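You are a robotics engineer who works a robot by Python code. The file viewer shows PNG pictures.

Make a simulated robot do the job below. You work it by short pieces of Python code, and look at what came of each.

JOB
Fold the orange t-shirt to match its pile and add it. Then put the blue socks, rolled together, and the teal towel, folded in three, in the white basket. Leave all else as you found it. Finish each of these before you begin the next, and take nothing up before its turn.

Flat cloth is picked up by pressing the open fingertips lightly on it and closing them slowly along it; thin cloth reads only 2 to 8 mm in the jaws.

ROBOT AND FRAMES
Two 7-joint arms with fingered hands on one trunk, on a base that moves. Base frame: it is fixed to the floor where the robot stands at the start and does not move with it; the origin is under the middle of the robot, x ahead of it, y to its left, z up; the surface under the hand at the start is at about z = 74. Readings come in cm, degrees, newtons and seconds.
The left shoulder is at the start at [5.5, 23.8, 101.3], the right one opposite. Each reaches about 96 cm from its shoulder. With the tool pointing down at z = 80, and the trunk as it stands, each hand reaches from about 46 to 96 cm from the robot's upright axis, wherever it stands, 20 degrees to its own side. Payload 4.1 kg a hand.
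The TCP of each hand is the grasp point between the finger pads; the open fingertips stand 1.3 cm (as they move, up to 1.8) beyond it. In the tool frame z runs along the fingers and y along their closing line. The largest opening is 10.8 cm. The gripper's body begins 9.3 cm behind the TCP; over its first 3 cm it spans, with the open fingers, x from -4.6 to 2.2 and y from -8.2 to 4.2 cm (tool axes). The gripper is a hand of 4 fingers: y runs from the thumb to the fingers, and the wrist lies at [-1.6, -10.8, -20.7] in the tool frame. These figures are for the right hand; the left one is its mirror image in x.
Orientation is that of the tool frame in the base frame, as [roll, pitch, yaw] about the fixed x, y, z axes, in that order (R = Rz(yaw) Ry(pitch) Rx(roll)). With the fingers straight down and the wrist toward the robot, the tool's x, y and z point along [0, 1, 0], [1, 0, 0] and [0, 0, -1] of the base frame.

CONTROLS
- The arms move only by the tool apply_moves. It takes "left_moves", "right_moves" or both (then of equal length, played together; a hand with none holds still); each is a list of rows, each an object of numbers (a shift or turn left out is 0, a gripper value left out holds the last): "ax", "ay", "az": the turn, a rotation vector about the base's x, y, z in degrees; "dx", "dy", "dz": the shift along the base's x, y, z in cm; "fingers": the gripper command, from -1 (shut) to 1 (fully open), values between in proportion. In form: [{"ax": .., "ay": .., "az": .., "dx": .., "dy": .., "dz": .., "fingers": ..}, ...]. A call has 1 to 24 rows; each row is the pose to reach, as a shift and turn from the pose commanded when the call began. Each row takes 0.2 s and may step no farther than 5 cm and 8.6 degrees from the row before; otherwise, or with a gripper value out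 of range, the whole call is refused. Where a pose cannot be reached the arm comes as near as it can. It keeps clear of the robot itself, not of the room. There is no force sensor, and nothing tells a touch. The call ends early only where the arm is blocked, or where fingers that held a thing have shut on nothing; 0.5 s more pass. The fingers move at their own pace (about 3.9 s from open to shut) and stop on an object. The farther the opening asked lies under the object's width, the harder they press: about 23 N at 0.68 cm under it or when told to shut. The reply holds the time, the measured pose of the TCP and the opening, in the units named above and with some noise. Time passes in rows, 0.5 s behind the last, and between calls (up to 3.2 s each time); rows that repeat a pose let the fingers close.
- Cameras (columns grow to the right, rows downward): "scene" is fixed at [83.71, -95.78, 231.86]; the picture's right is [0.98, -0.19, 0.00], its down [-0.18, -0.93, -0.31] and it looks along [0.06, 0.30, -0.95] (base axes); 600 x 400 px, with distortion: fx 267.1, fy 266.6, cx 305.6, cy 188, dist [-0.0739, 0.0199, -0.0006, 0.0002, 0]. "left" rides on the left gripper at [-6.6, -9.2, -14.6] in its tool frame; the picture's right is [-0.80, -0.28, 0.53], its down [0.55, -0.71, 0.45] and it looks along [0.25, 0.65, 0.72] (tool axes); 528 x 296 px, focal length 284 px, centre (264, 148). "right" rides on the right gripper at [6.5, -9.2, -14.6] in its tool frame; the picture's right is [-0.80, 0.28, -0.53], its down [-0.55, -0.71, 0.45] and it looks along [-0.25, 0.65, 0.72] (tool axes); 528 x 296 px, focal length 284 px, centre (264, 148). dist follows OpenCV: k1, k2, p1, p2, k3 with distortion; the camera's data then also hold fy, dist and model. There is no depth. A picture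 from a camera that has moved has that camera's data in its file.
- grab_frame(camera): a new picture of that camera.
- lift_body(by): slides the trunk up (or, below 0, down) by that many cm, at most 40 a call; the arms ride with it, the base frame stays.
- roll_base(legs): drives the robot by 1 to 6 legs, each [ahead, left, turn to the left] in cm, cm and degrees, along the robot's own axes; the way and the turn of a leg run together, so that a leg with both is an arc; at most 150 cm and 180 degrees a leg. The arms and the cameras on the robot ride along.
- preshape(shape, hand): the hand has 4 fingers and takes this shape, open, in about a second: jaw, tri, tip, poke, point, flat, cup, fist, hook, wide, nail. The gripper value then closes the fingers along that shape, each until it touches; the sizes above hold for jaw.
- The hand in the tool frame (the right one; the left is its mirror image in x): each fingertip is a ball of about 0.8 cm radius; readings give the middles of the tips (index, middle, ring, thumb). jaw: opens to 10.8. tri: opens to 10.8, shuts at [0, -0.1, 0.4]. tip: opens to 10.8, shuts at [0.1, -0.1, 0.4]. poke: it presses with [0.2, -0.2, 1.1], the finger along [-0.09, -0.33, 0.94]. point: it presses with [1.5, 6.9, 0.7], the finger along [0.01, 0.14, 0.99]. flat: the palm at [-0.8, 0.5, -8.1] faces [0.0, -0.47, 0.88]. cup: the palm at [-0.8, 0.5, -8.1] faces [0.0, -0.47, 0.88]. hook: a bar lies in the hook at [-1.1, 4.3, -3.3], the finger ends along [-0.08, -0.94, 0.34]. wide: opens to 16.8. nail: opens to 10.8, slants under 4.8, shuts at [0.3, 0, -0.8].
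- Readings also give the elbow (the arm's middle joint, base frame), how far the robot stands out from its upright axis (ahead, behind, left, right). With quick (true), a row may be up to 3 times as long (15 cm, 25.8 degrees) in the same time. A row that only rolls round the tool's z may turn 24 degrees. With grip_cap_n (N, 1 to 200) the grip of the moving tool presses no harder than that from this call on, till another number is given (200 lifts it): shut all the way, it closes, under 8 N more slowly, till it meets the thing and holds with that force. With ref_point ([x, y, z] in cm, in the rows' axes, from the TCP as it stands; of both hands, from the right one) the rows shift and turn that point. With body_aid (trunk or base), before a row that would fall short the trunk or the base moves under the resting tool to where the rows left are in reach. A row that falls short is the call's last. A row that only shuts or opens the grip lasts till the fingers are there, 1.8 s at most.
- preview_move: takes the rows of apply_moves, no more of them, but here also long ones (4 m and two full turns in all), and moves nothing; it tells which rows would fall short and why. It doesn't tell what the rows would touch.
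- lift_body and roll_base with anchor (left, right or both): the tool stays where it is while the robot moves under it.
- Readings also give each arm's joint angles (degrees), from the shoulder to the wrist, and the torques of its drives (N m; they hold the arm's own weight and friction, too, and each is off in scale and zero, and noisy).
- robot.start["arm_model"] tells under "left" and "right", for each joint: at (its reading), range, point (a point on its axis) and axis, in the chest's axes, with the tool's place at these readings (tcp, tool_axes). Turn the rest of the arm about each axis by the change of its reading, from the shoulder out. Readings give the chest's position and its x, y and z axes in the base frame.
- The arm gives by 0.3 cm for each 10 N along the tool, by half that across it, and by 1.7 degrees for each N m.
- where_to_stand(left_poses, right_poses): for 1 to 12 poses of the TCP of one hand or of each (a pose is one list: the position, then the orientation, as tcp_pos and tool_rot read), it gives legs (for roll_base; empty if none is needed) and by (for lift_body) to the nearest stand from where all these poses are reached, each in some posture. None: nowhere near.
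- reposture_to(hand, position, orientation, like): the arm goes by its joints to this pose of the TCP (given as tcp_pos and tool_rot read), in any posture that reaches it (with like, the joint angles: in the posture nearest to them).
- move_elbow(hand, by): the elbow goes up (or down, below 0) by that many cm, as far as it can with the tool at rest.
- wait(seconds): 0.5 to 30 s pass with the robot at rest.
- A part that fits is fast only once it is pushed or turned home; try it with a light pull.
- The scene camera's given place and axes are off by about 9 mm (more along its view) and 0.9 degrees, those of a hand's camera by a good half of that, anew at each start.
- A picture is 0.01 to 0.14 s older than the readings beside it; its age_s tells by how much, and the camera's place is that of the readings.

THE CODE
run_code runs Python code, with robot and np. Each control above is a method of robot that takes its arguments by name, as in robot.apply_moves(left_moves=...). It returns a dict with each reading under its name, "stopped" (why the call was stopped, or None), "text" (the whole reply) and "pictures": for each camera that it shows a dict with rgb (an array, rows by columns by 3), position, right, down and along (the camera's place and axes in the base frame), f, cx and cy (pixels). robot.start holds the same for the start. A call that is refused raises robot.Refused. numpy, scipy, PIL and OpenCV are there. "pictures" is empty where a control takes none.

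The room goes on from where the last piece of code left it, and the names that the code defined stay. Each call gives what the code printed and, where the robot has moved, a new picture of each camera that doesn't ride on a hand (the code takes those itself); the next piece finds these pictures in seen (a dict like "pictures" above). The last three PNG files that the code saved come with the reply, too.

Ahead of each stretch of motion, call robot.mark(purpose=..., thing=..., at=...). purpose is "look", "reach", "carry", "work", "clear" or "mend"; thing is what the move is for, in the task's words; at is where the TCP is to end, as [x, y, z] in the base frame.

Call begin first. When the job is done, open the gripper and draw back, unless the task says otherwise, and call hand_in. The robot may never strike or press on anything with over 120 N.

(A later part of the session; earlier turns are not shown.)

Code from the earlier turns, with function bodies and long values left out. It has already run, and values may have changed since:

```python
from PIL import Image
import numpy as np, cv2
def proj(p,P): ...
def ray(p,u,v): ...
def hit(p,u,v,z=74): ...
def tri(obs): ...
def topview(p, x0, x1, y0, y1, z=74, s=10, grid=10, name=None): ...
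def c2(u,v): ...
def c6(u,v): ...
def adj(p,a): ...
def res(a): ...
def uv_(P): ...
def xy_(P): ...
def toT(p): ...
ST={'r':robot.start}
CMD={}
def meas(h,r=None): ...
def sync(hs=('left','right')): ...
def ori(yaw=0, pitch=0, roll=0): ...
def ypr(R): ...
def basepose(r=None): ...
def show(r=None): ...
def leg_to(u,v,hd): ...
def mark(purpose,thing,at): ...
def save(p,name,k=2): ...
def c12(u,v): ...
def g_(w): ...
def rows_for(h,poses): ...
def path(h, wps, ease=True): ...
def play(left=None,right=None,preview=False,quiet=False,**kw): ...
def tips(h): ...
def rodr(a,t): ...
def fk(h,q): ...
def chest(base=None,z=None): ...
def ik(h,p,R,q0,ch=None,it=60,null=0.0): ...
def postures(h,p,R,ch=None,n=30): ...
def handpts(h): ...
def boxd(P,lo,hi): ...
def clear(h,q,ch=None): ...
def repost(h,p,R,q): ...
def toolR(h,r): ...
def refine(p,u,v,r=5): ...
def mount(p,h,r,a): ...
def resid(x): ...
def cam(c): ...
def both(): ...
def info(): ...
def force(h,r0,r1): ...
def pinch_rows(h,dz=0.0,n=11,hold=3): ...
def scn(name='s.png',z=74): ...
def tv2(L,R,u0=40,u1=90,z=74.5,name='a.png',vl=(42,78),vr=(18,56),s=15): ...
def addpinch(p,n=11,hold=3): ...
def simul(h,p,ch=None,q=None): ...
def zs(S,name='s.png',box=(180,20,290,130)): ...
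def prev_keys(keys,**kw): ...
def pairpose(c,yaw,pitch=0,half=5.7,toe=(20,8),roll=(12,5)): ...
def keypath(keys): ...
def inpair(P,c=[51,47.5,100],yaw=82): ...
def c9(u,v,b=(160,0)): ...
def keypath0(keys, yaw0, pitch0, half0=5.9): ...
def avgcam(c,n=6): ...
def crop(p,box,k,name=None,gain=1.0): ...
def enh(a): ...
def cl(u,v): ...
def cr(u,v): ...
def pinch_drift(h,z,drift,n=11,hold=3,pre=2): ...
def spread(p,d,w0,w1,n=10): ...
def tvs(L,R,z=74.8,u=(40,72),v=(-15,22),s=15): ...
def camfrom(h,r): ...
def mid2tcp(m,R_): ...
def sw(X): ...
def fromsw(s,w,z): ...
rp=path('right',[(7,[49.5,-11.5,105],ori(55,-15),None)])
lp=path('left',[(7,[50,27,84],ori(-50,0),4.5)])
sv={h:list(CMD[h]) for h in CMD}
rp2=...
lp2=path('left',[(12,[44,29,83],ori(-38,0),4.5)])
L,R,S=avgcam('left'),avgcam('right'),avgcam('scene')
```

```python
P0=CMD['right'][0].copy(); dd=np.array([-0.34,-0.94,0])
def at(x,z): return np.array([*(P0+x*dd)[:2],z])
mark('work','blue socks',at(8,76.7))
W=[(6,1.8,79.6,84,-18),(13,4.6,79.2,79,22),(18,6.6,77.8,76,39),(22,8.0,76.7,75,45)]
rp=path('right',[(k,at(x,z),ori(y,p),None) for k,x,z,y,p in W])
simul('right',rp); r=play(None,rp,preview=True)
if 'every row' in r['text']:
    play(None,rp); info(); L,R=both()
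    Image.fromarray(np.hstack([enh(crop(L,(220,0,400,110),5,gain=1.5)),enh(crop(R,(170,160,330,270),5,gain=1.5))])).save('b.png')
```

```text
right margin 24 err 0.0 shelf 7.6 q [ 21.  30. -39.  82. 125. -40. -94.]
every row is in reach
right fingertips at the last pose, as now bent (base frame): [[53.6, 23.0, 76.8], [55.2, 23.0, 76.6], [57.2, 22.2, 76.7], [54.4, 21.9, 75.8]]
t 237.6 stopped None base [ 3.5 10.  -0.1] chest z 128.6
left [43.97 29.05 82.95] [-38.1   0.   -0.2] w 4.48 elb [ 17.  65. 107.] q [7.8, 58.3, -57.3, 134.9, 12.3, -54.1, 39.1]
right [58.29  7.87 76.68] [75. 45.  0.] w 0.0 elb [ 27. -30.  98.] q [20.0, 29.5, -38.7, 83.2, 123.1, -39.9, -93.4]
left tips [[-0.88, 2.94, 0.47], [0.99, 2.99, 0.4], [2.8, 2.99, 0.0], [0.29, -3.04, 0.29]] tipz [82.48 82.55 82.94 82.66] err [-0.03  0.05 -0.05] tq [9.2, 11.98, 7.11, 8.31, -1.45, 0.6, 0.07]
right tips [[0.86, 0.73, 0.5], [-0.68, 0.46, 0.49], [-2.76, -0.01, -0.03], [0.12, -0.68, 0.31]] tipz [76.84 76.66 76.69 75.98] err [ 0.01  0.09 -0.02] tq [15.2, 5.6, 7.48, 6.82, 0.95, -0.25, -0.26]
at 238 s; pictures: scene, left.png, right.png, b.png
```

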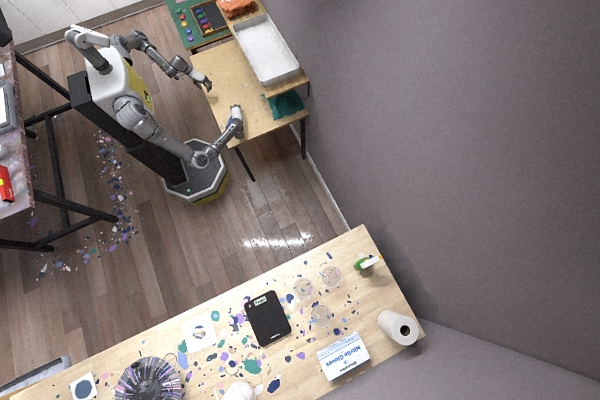

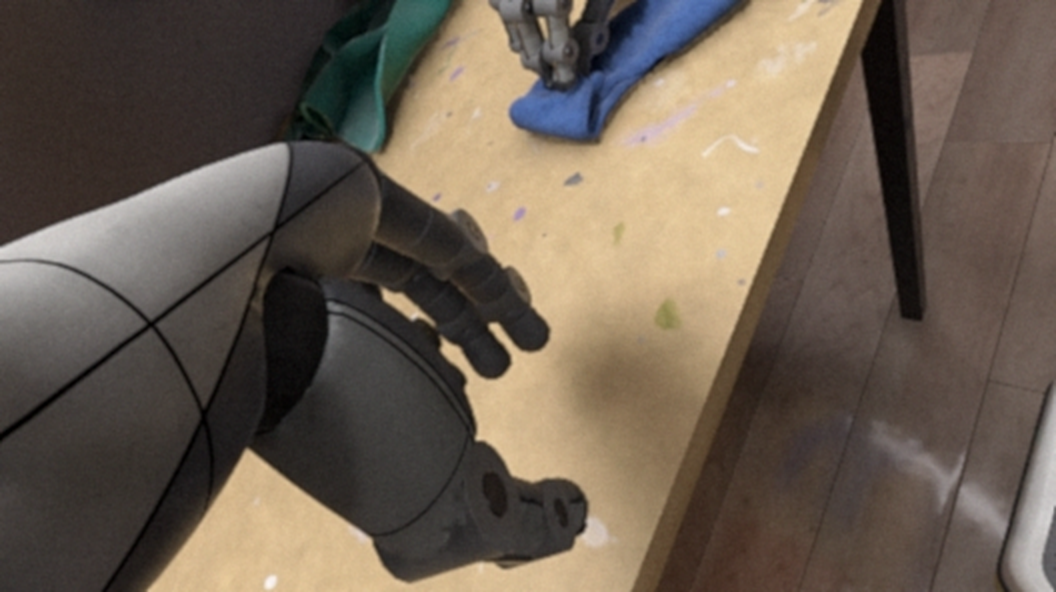

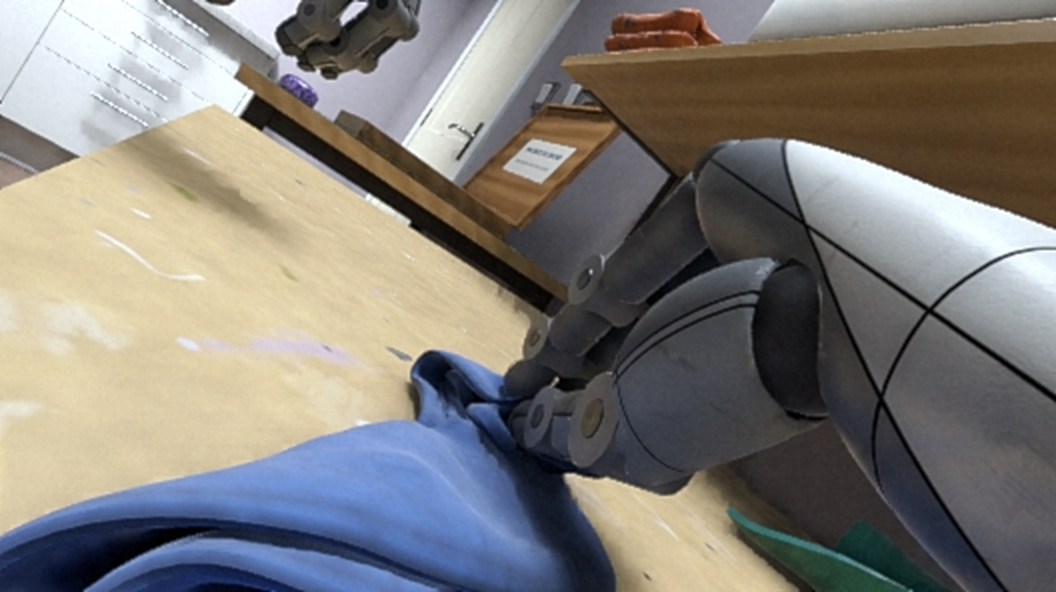

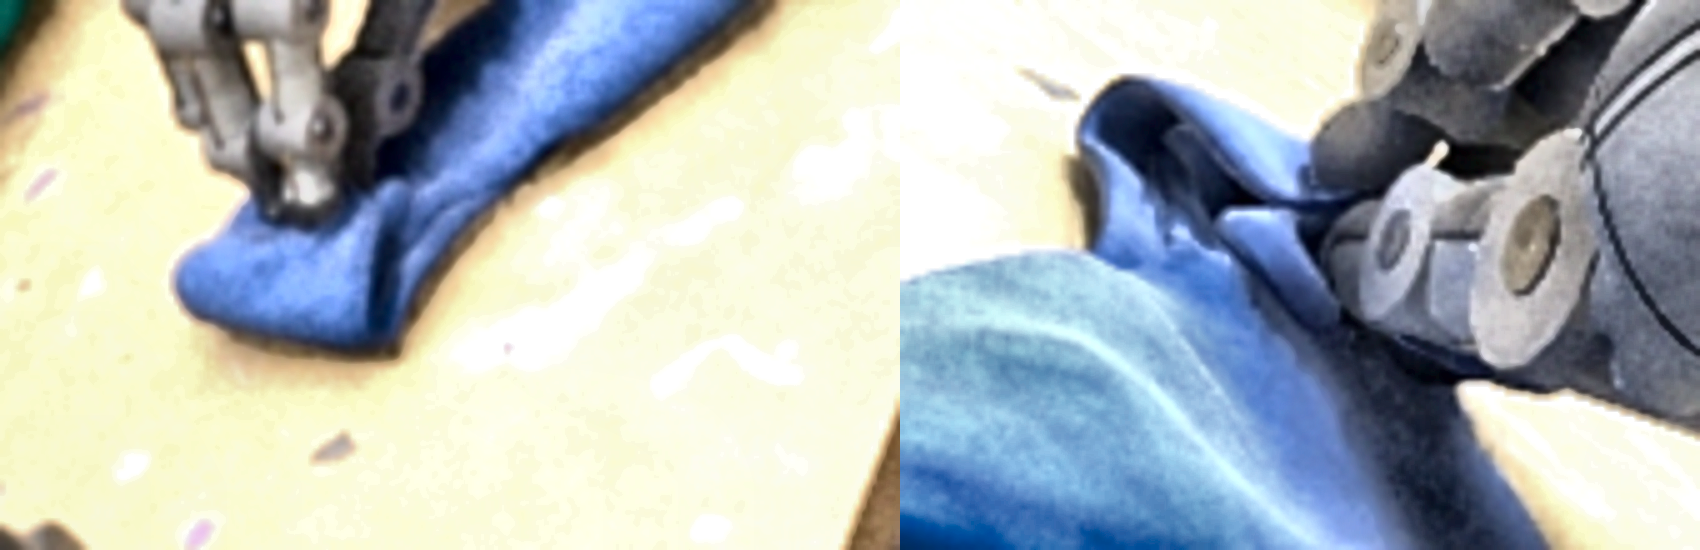

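```python
P,R_,g=CMD['right']; zt=R_.apply([0,0,1]); yt=R_.apply([0,1,0])
rp=path('right',[(5,P+0.7*yt-0.2*zt,None,1.9),(9,P+0.7*yt-2.8*zt+[0,0,0.8],ori(75,40),2.6),(20,[58.8,9.5,82],ori(76,-15),4.0)],ease=False)
simul('right',rp)
play(None,rp); L,R=avgcam('left',3),avgcam('right',3); save(R,'right.png'); save(L,'left.png'); tvs(L,R,75.5,u=(44,70),v=(-12,18),s=19)
```

```text
right margin 38 err 0.0 shelf 10.9 q [ 58.  32. -80. 100.  60. -57.   6.]
t 242.3 stopped None base [ 3.5 10.  -0.1] chest z 128.67
left [43.95 29.04 82.96] [-38.1   0.   -0.2] w 4.48 elb [ 17.  65. 107.] q [7.7, 58.3, -57.3, 135.0, 12.1, -54.2, 39.1]
right [58.79  9.58 82.02] [ 76. -15.   0.] w 3.93 elb [ 44. -26. 112.] q [56.1, 31.7, -78.7, 100.6, 58.6, -58.1, 5.4]
at 242 s; pictures: scene, right.png, left.png, a.png
```

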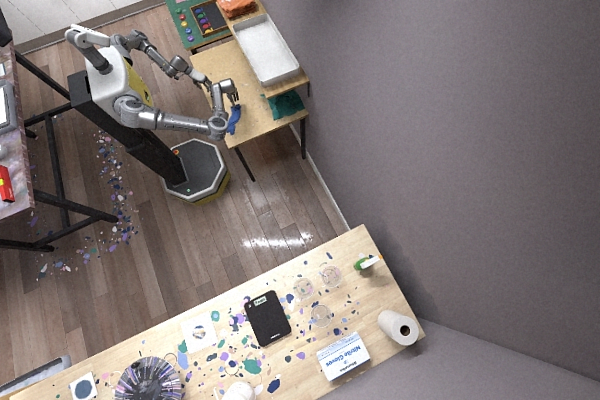

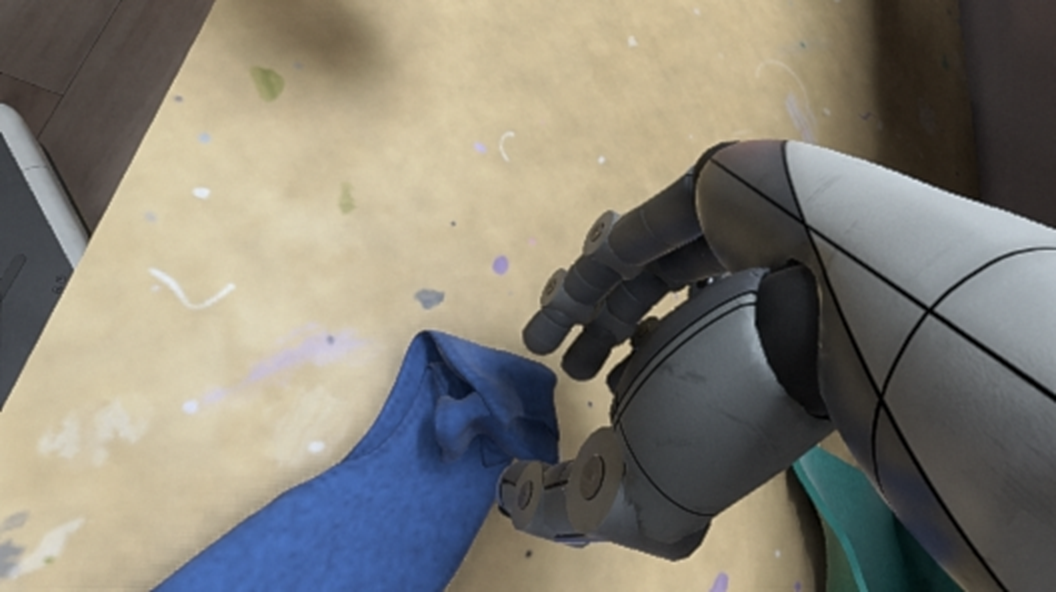

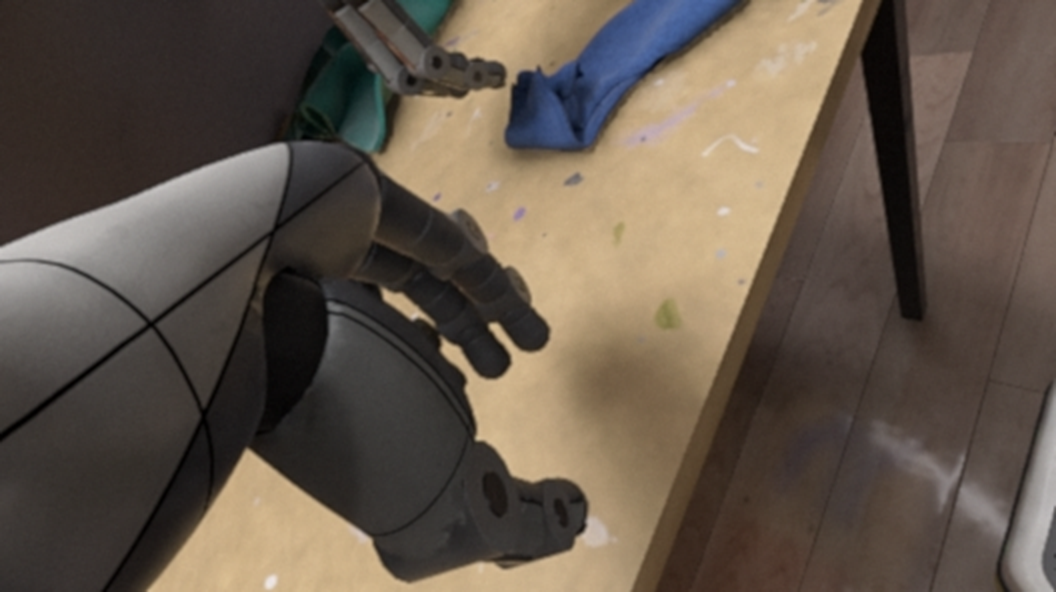

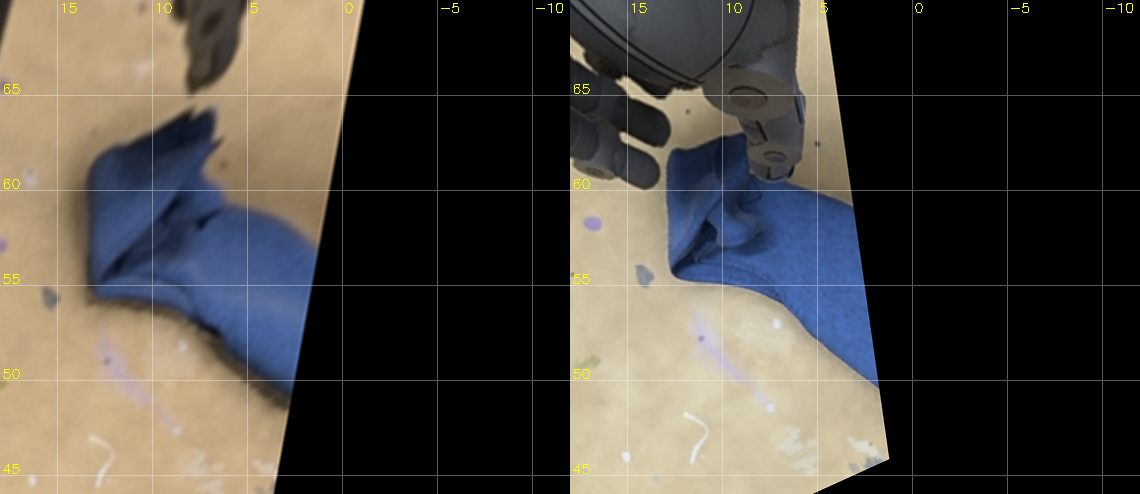

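```python
def grip_pose(f,t,yaw,lat=0):
    # f,t: (x,z) of finger tips and thumb along the direction of yaw from origin c; returns midpoint, pitch, opening
    dx,dz=f[0]-t[0],f[1]-t[1]; return (f[0]+t[0])/2,(f[1]+t[1])/2,np.degrees(np.arctan2(dz,dx)),np.hypot(dx,dz)-1.6
def gp(c,yaw,f,t):
    x,z,p,w=grip_pose(f,t,yaw); e=np.array([np.cos(np.radians(yaw)),np.sin(np.radians(yaw))]); R_=ori(yaw,p)
    return mid2tcp([*(np.array(c)+x*e),z],R_),R_,w
def chain(h,*segs):
    sv=list(CMD[h]); out=[]
    for wps,ease in segs:
        p=path(h,wps,ease=ease); out+=p; CMD[h]=list(p[-1])
    CMD[h]=sv; return out
c=(59.1,13.0)  # back edge of the roll
a0=gp(c,87,(1.6,77.6),(-3.9,79.9)); a1=gp(c,87,(1.2,75.0),(-3.8,77.1)); a2=gp(c,87,(-1.4,75.0),(-3.5,77.0))
print([(x[0].round(1),ypr(x[1]),round(x[2],1)) for x in (a0,a1,a2)])
mark('work','blue socks',[56.5,4.5,77])
rp=chain('right',([(3,*a0),(8,*a1)],True),([(8,*a2),(12,a2[0],a2[1],0)],False))
simul('right',rp)
play(None,rp,grip_cap_n=8); info(); L,R=both()
Image.fromarray(np.hstack([enh(crop(L,(220,0,400,110),5,gain=1.5)),enh(crop(R,(170,160,330,270),5,gain=1.5))])).save('b.png')
```

```text
[(array([59., 12., 79.]), array([ 87. , -22.7,   0. ]), np.float64(4.4)), (array([59. , 11.8, 76.3]), array([ 87. , -22.8,  -0. ]), np.float64(3.8)), (array([59. , 10.8, 76.2]), array([ 87. , -43.6,   0. ]), np.float64(1.3))]
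right margin 33 err 0.0 shelf 9.6 q [ 65.  10. -91.  73.  67. -74.  -6.]
t 247.5 stopped None base [ 3.5 10.  -0.1] chest z 128.68
left [44.   29.1  82.96] [-38.1   0.   -0.3] w 4.48 elb [ 17.  65. 107.] q [7.8, 58.2, -57.3, 134.9, 12.2, -54.2, 39.1]
right [58.98 10.88 76.21] [ 87.2 -43.5   0.1] w 0.84 elb [ 47. -11. 112.] q [65.0, 10.9, -91.7, 74.6, 67.4, -74.0, -5.2]
left tips [[-0.88, 2.94, 0.47], [0.99, 2.99, 0.4], [2.8, 2.99, 0.0], [0.29, -3.04, 0.29]] tipz [82.49 82.55 82.95 82.67] err [-0.    0.1  -0.04] tq [9.15, 12.0, 7.2, 8.77, -1.38, 0.6, 0.07]
right tips [[0.93, 0.98, 0.36], [-1.01, 0.96, 0.31], [-2.85, 0.72, -0.09], [0.11, -0.89, 0.21]] tipz [75.28 75.32 75.77 76.67] err [-0.    0.12 -0.01] tq [21.02, 2.19, 9.1, 1.34, -0.45, -0.41, -0.39]
at 248 s; pictures: scene, left.png, right.png, b.png
```

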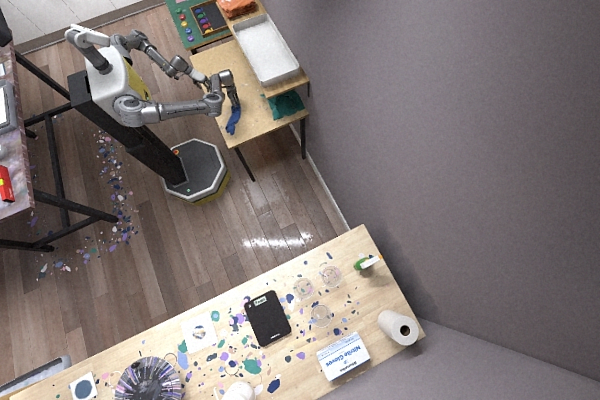

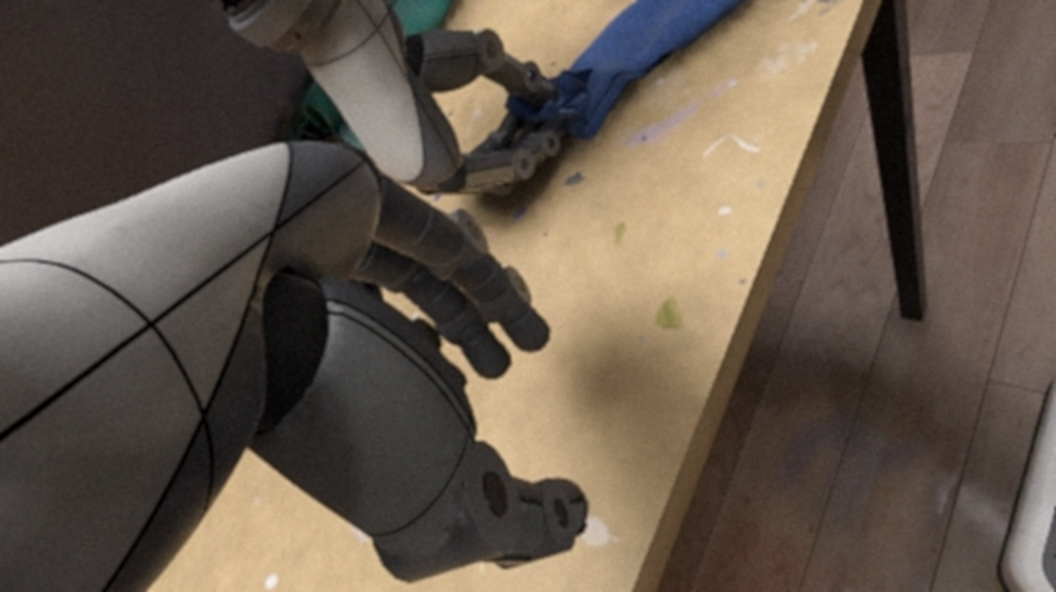

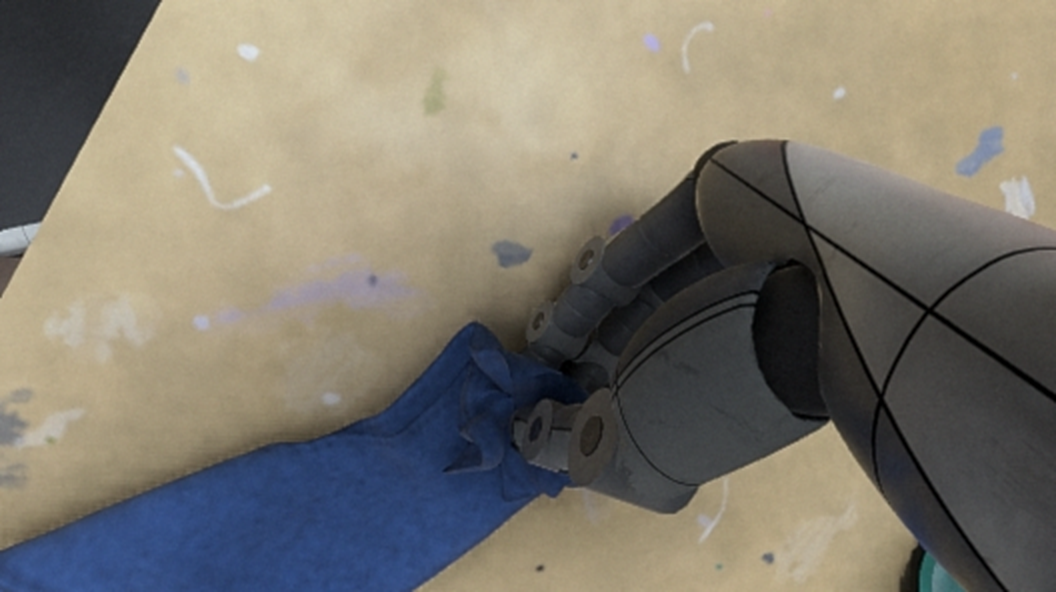

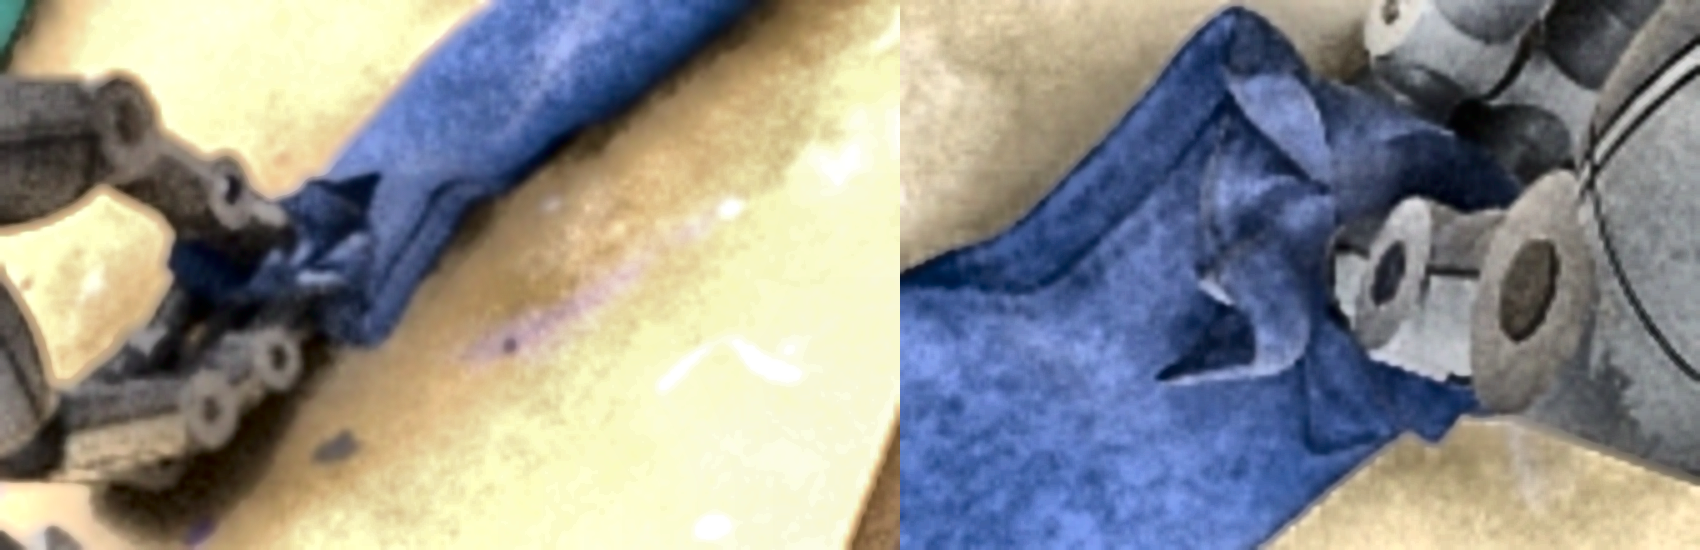

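```python
def flip(h,head,yaw0,yaw1,xs,zs,ps,ks=(6,13,18,22)):
    P0=CMD[h][0].copy(); dd=np.array([np.cos(np.radians(head)),np.sin(np.radians(head)),0])
    return path(h,[(k,[*(P0+x*dd)[:2],z],ori(yaw0+(yaw1-yaw0)*k/ks[-1],p),None) for k,x,z,p in zip(ks,xs,zs,ps)])
rp=flip('right',-107,87,66,(1.5,4.0,5.8,7.0),(78.8,78.8,77.6,76.8),(-16,22,39,45))
simul('right',rp)
play(None,rp); info(); L,R=both()
Image.fromarray(np.hstack([enh(crop(L,(220,0,400,110),5,gain=1.5)),enh(crop(R,(170,160,330,270),5,gain=1.5))])).save('b.png')
```

```text
right margin 34 err 0.0 shelf 9.7 q [ 13.  33. -36.  91. 122. -31. -92.]
t 252.5 stopped None base [ 3.5 10.  -0.1] chest z 128.63
left [44.   29.05 82.96] [-38.1  -0.1  -0.2] w 4.48 elb [ 17.  65. 107.] q [7.9, 58.3, -57.3, 134.9, 12.4, -54.1, 39.1]
right [56.94  4.15 76.83] [66.  45.   0.1] w 0.42 elb [ 22. -33.  97.] q [13.0, 33.7, -36.8, 91.8, 122.1, -30.8, -91.5]
left tips [[-0.88, 2.94, 0.47], [0.99, 2.99, 0.4], [2.8, 2.99, 0.0], [0.29, -3.04, 0.29]] tipz [82.49 82.55 82.95 82.67] err [ 0.    0.05 -0.04] tq [9.86, 11.55, 7.3, 8.43, -1.42, 0.6, 0.09]
right tips [[0.97, 0.85, 0.5], [-1.03, 0.93, 0.42], [-2.76, 0.33, 0.08], [0.11, -0.74, 0.21]] tipz [77.08 77.19 77.   76.16] err [0.01 0.08 0.03] tq [13.42, 7.18, 7.59, 6.9, 0.87, -0.15, -0.24]
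at 253 s; pictures: scene, left.png, right.png, b.png
```

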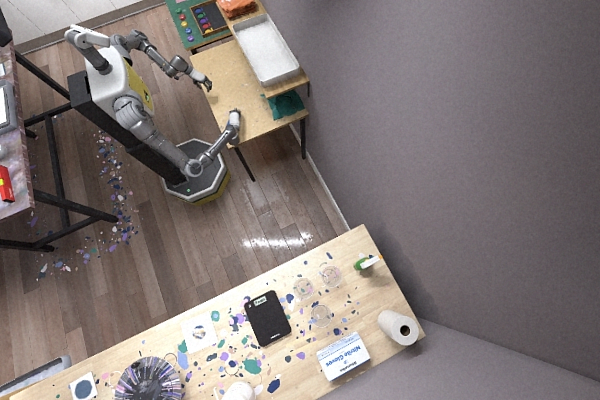

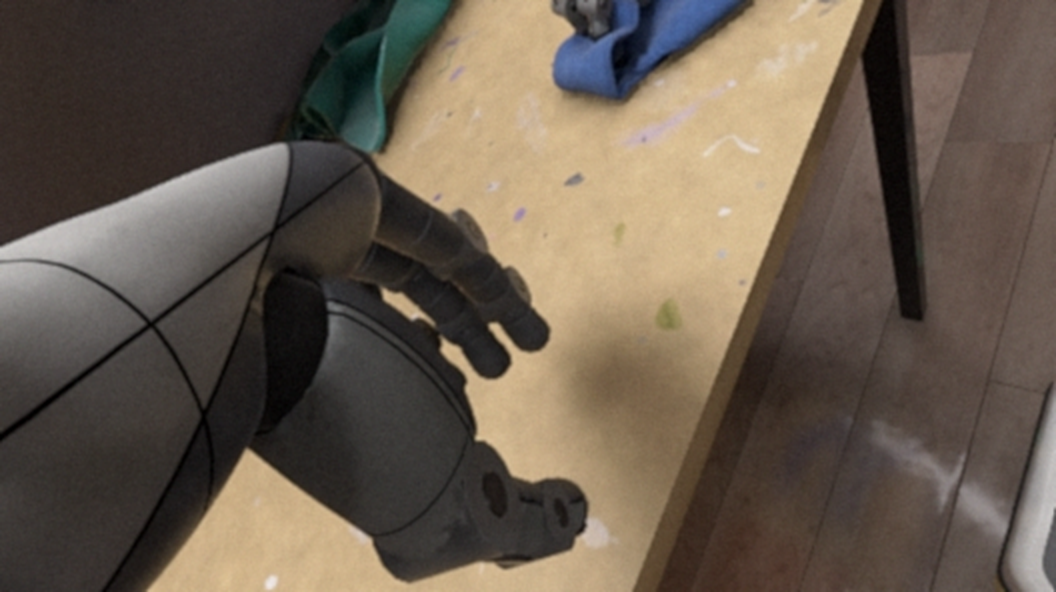

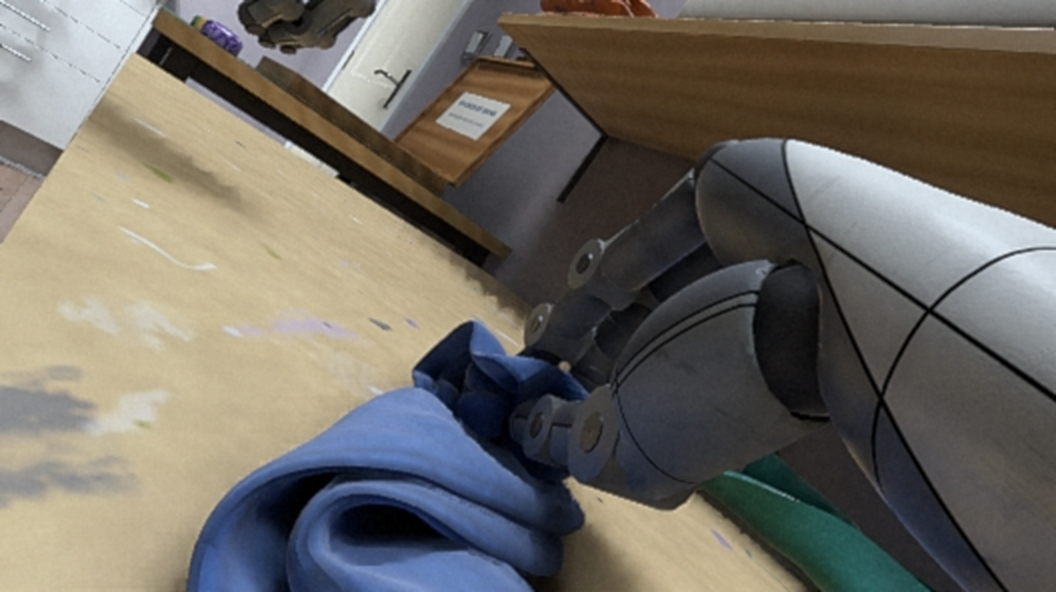

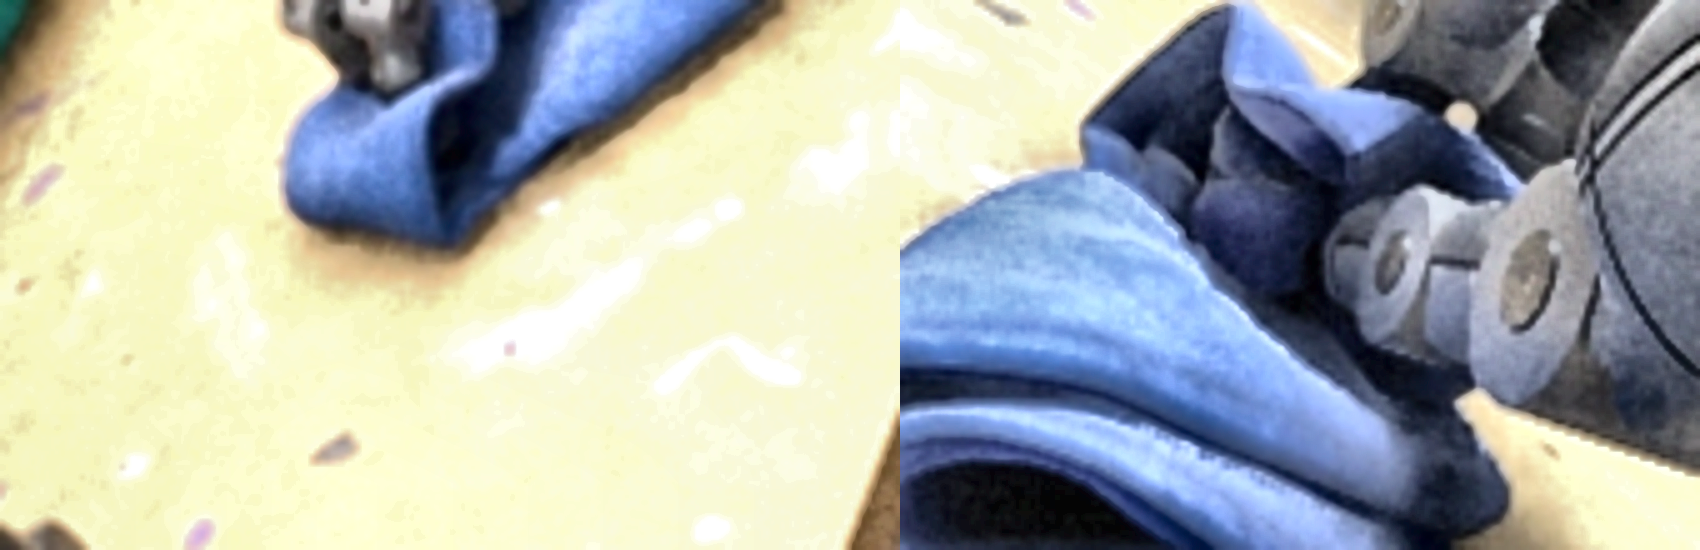

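```python
def release_up(h,tgt,yaw,w=4.2):
    P,R_,g=CMD[h]; zt=R_.apply([0,0,1]); yt=R_.apply([0,1,0]); y0=ypr(R_)[0]
    return path(h,[(5,P+0.7*yt-0.2*zt,None,2.2),(9,P+0.7*yt-2.8*zt+[0,0,0.8],ori(y0,40),2.9),(20,tgt,ori(yaw,-15),w)],ease=False)
rp=release_up('right',[56.5,5,82.5],60)
lp=path('left',[(14,[44,25,83],ori(-45,12),4.5)])
simul('right',rp);simul('left',lp)
play(lp,rp); L,R=avgcam('left',3),avgcam('right',3); save(R,'right.png'); save(L,'left.png'); tvs(L,R,75.5,u=(42,68),v=(-14,16),s=19)
```

```text
right margin 0 err 0.63 shelf 14.1 q [ 110.    7. -147.  103.  164.   14.  -27.]
left margin 10 err 0.0 shelf 28.1 q [  3.  55. -57. 131.   4. -39.  34.]
t 257.1 stopped None base [ 3.5 10.  -0.1] chest z 128.57
left [43.98 25.12 82.97] [-45.   11.9  -0.1] w 4.48 elb [ 14.  64. 105.] q [2.8, 55.0, -56.7, 132.0, 4.0, -39.8, 34.4]
right [56.74  4.98 82.59] [ 60.1 -14.5   0.5] w 4.03 elb [ 49.  -3. 139.] q [109.4, 9.0, -146.9, 103.3, 163.8, 13.9, -27.9]
at 257 s; pictures: scene, right.png, left.png, a.png
```

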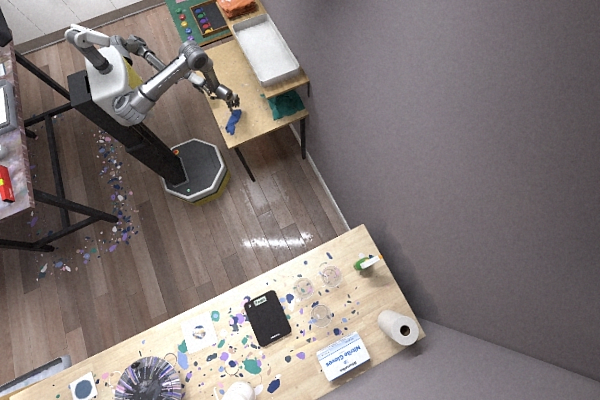

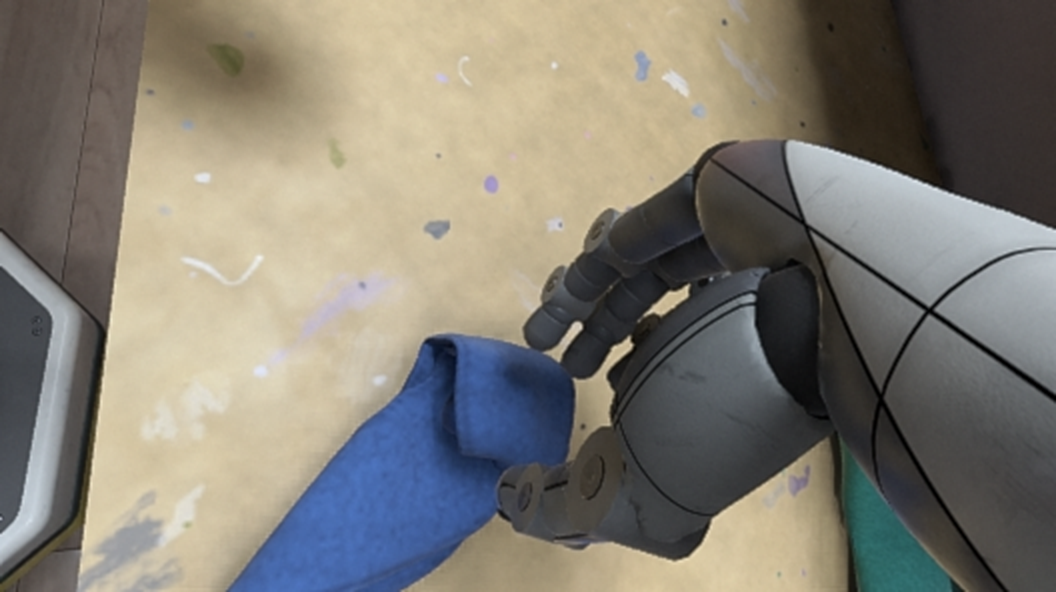

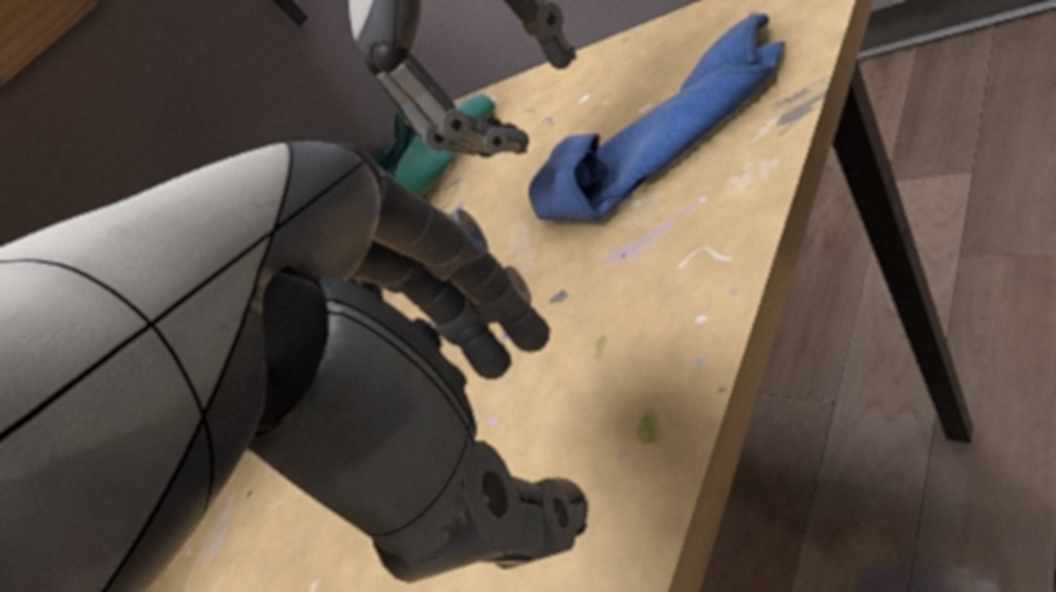

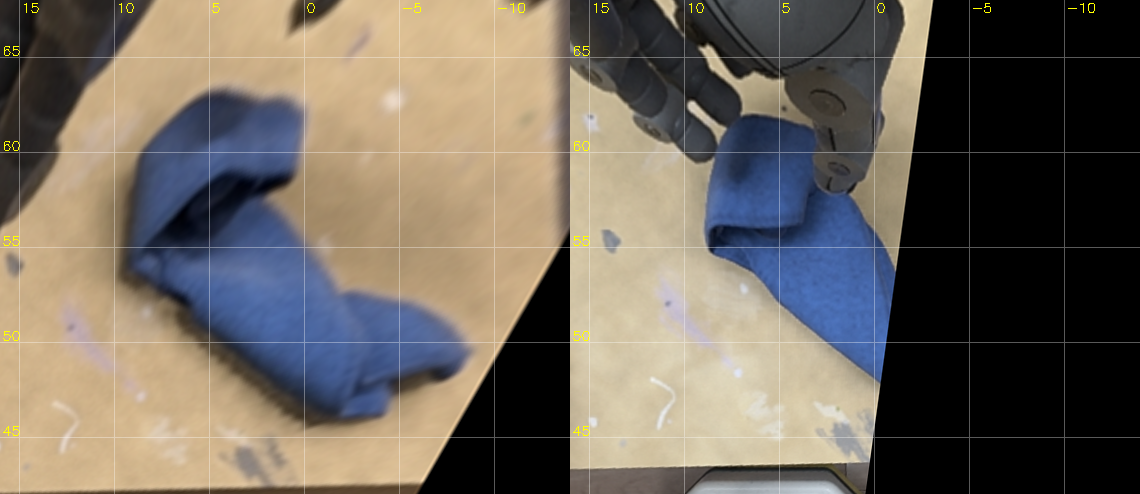

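```python
q0=np.array(ST['r']['right_joint angles']); P,R_=meas('right')
for q,mg,J in postures('right',P,R_): print(q.round(0),round(mg),J[3].round(0))
for tg,Rg in [(P,R_),(np.array([58,7,83]),ori(72,-22))]:
    q1,e,mg,J=ik('right',tg,Rg,[56,32,-79,100,58,-58,5],it=60,null=0.3); print(q1.round(0),mg)
    for t in np.linspace(0,1,11):
        c=clear('right',q0+(q1-q0)*t); print('  ',round(c[0],1),round(c[1],1),c[2].round(1))
```

```text
[ 49.  38. -74. 109.  48. -63.  22.] 35 [ 41. -31. 110.]
[  29.   20.  -29.   91. -139.   85.  158.] 14 [ 33. -24.  98.]
[  80.   37. -109.   88.  -98.   29. -168.] 4 [ 49. -25. 126.]
[ 105.   14. -145.   89. -125.   -1. -105.] 2 [ 50.  -7. 138.]
[ 49.  38. -75. 109.  49. -62.  22.] 34.77668954381679
   13.9 5.7 [56.6  4.9 82.8]
   16.2 2.3 [49.9  8.6 80.6]
   17.8 1.1 [44.7 11.6 80. ]
   18.5 1.2 [41.1 13.9 80.3]
   18.9 1.8 [39.3 15.4 80.8]
   18.9 2.5 [39.3 16.3 81.3]
   18.5 3.1 [40.8 16.4 81.7]
   17.4 3.5 [43.7 15.6 81.8]
   16.2 3.9 [47.6 13.7 81.9]
   15.1 4.4 [52.1 10.2 82.1]
   13.7 5.4 [56.7  5.  82.6]
[ 58.  33. -80. 102.  60. -65.  11.] 41.82925091514781
   13.9 5.7 [56.6  4.9 82.8]
   15.7 2.7 [50.9  8.5 80.9]
   16.7 1.5 [46.3 11.4 80.3]
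   17.4 1.4 [43.3 13.5 80.5]
   17.5 1.8 [41.8 14.9 80.8]
   17.2 2.3 [41.8 15.8 81.2]
   16.4 2.8 [43.2 16.  81.6]
   15.3 3.1 [45.8 15.4 81.8]
   13.9 3.5 [49.4 13.9 82.1]
   12.5 4.1 [53.6 11.2 82.4]
   11.1 5.0 [58.  7. 83.]
at 257 s; pictures: none, as the robot has not moved
```

```python
mark('mend','blue socks',[58,8,89]); sync(['right'])
rp=path('right',[(6,[56.5,4,89],ori(60,-10),4.4)]); lp=path('left',[(6,[48,38,84],ori(-50,12),4.5)])
r=play(lp,rp,preview=True); simul('right',rp)
```

```text
every row is in reach
left fingertips at the last pose, as now bent (base frame): [[38.9, 46.4, 84.2], [40.0, 47.9, 84.2], [41.0, 49.4, 84.5], [34.7, 50.8, 83.0]]
right fingertips at the last pose, as now bent (base frame): [[53.3, 20.9, 87.9], [55.0, 20.4, 87.9], [56.9, 20.1, 88.3], [52.9, 15.2, 89.1]]
right margin 0 err 0.0 shelf 13.0 q [ 116.   17. -145.  112.  163.   17.  -30.]
at 257 s; pictures: scene
```

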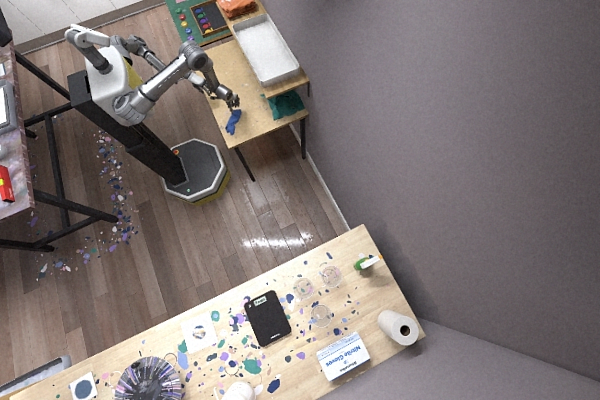

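```python
play(lp,rp,quiet=True)
tg,Rg=np.array([58,7,87.]),ori(72,-22); q0=np.array(ST['r']['right_joint angles'])
q1,e,mg,J=ik('right',tg,Rg,[56,32,-79,100,58,-58,5],it=60,null=0.3)
cs=[clear('right',q0+(q1-q0)*t) for t in np.linspace(0,1,21)]; print(q1.round(0),min(c[0] for c in cs),min(c[1] for c in cs))
try: repost('right',tg,Rg,q1)
except robot.Refused as ex: print('refused',ex)
L,R=avgcam('left',3),avgcam('right',3); save(R,'right.png'); tvs(L,R,75.5,u=(42,68),v=(-14,16),s=19)
```

```text
[ 63.  35. -80. 106.  63. -66.  13.] 10.724934372610434 7.1386347228595355
t 261.2 stopped None base [ 3.5 10.  -0.1] chest z 128.63
left [48.02 38.15 83.93] [-49.8  12.1   0. ] w 4.48 elb [ 17.  70. 118.] q [9.3, 76.6, -58.5, 124.0, 22.2, -13.0, 28.2]
right [58.03  7.02 87.01] [ 71.7 -21.9   0. ] w 4.18 elb [ 46. -27. 116.] q [61.9, 35.2, -79.1, 107.0, 62.7, -66.9, 13.6]
at 261 s; pictures: scene, right.png, a.png
```

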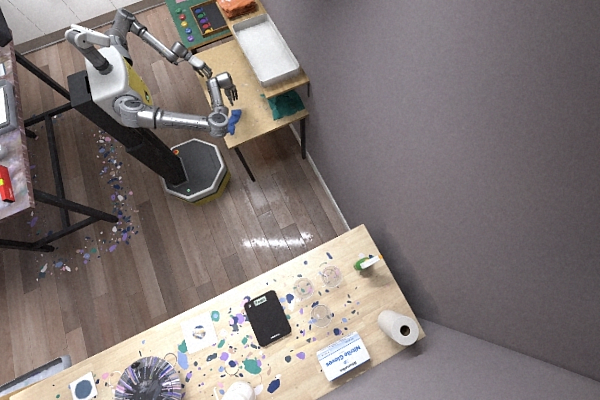

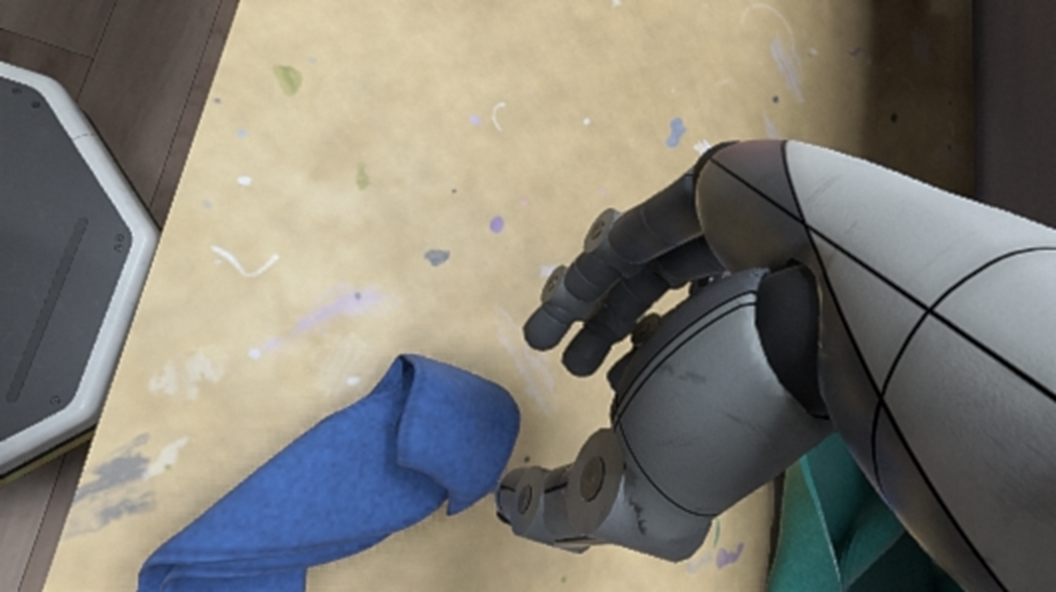

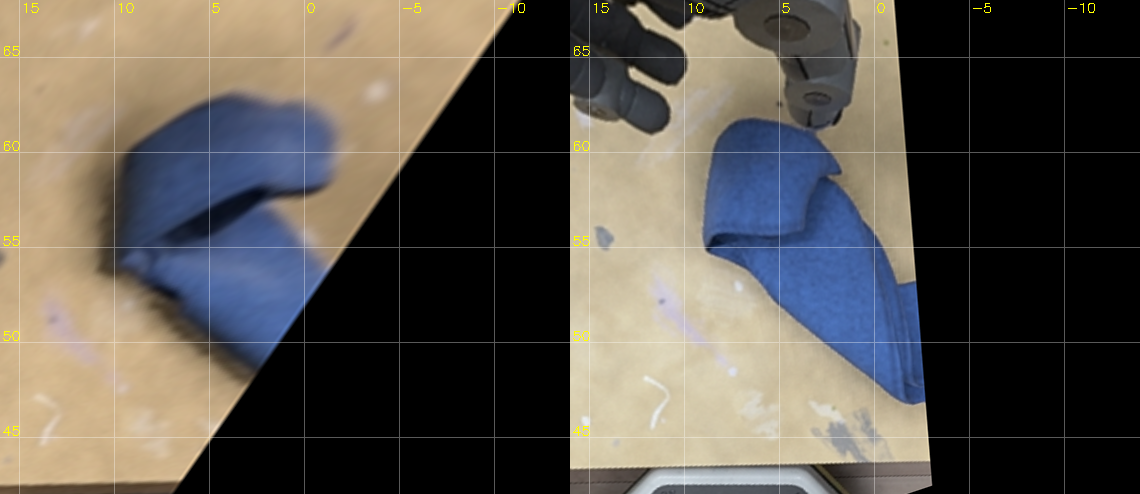

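```python
c=(57.3,8.7)
a0=gp(c,83,(1.9,77.9),(-3.8,80.9)); a1=gp(c,83,(1.3,75.0),(-4.2,78.0)); a2=gp(c,83,(-1.5,75.0),(-3.9,77.2))
print([(x[0].round(1),ypr(x[1]),round(x[2],1)) for x in (a0,a1,a2)])
mark('work','blue socks',[58.5,8.5,77])
rp=chain('right',([(5,*a0),(9,*a1)],True),([(8,*a2),(13,a2[0],a2[1],0)],False))
lp=path('left',[(9,[45,30,83],ori(-45,8),4.5)])
simul('right',rp);simul('left',lp)
play(lp,rp,grip_cap_n=8); info(); L,R=both()
Image.fromarray(np.hstack([enh(crop(L,(230,0,410,110),5,gain=1.5)),enh(crop(R,(170,160,330,270),5,gain=1.5))])).save('b.png')
```

```text
[(array([57.2,  7.9, 79.7]), array([ 83. , -27.8,   0. ]), np.float64(4.8)), (array([57.1,  7.4, 76.8]), array([ 83. , -28.6,   0. ]), np.float64(4.7)), (array([57. ,  6.2, 76.3]), array([ 83. , -42.5,  -0. ]), np.float64(1.7))]
right margin 39 err 0.0 shelf 10.7 q [ 63.  19. -92.  85.  65. -74.   1.]
left margin 13 err 0.0 shelf 24.6 q [  6.  63. -57. 131.  12. -36.  34.]
t 266.3 stopped None base [ 3.5 10.  -0.1] chest z 128.56
left [45.04 30.09 82.97] [-45.    8.2  -0. ] w 4.48 elb [ 16.  67. 110.] q [5.9, 63.5, -57.2, 131.3, 10.2, -36.0, 35.7]
right [57.    6.26 76.35] [ 83.2 -42.5   0.1] w 1.37 elb [ 47. -17. 112.] q [62.5, 19.4, -91.0, 85.9, 64.3, -74.4, 1.3]
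left tips [[-0.88, 2.94, 0.47], [0.99, 2.99, 0.4], [2.8, 2.99, 0.0], [0.29, -3.04, 0.29]] tipz [82.92 83.   83.4  82.25] err [ 0.04  0.09 -0.03] tq [8.61, 13.82, 7.52, 7.92, -1.28, 0.71, 0.07]
right tips [[0.76, 1.19, 0.4], [-1.01, 1.33, 0.31], [-2.78, 0.87, 0.08], [0.07, -0.98, 0.11]] tipz [75.25 75.22 75.7  76.93] err [0.01 0.04 0.03] tq [21.76, 2.84, 9.91, 2.14, -0.53, -0.33, -0.38]
at 266 s; pictures: scene, left.png, right.png, b.png
```

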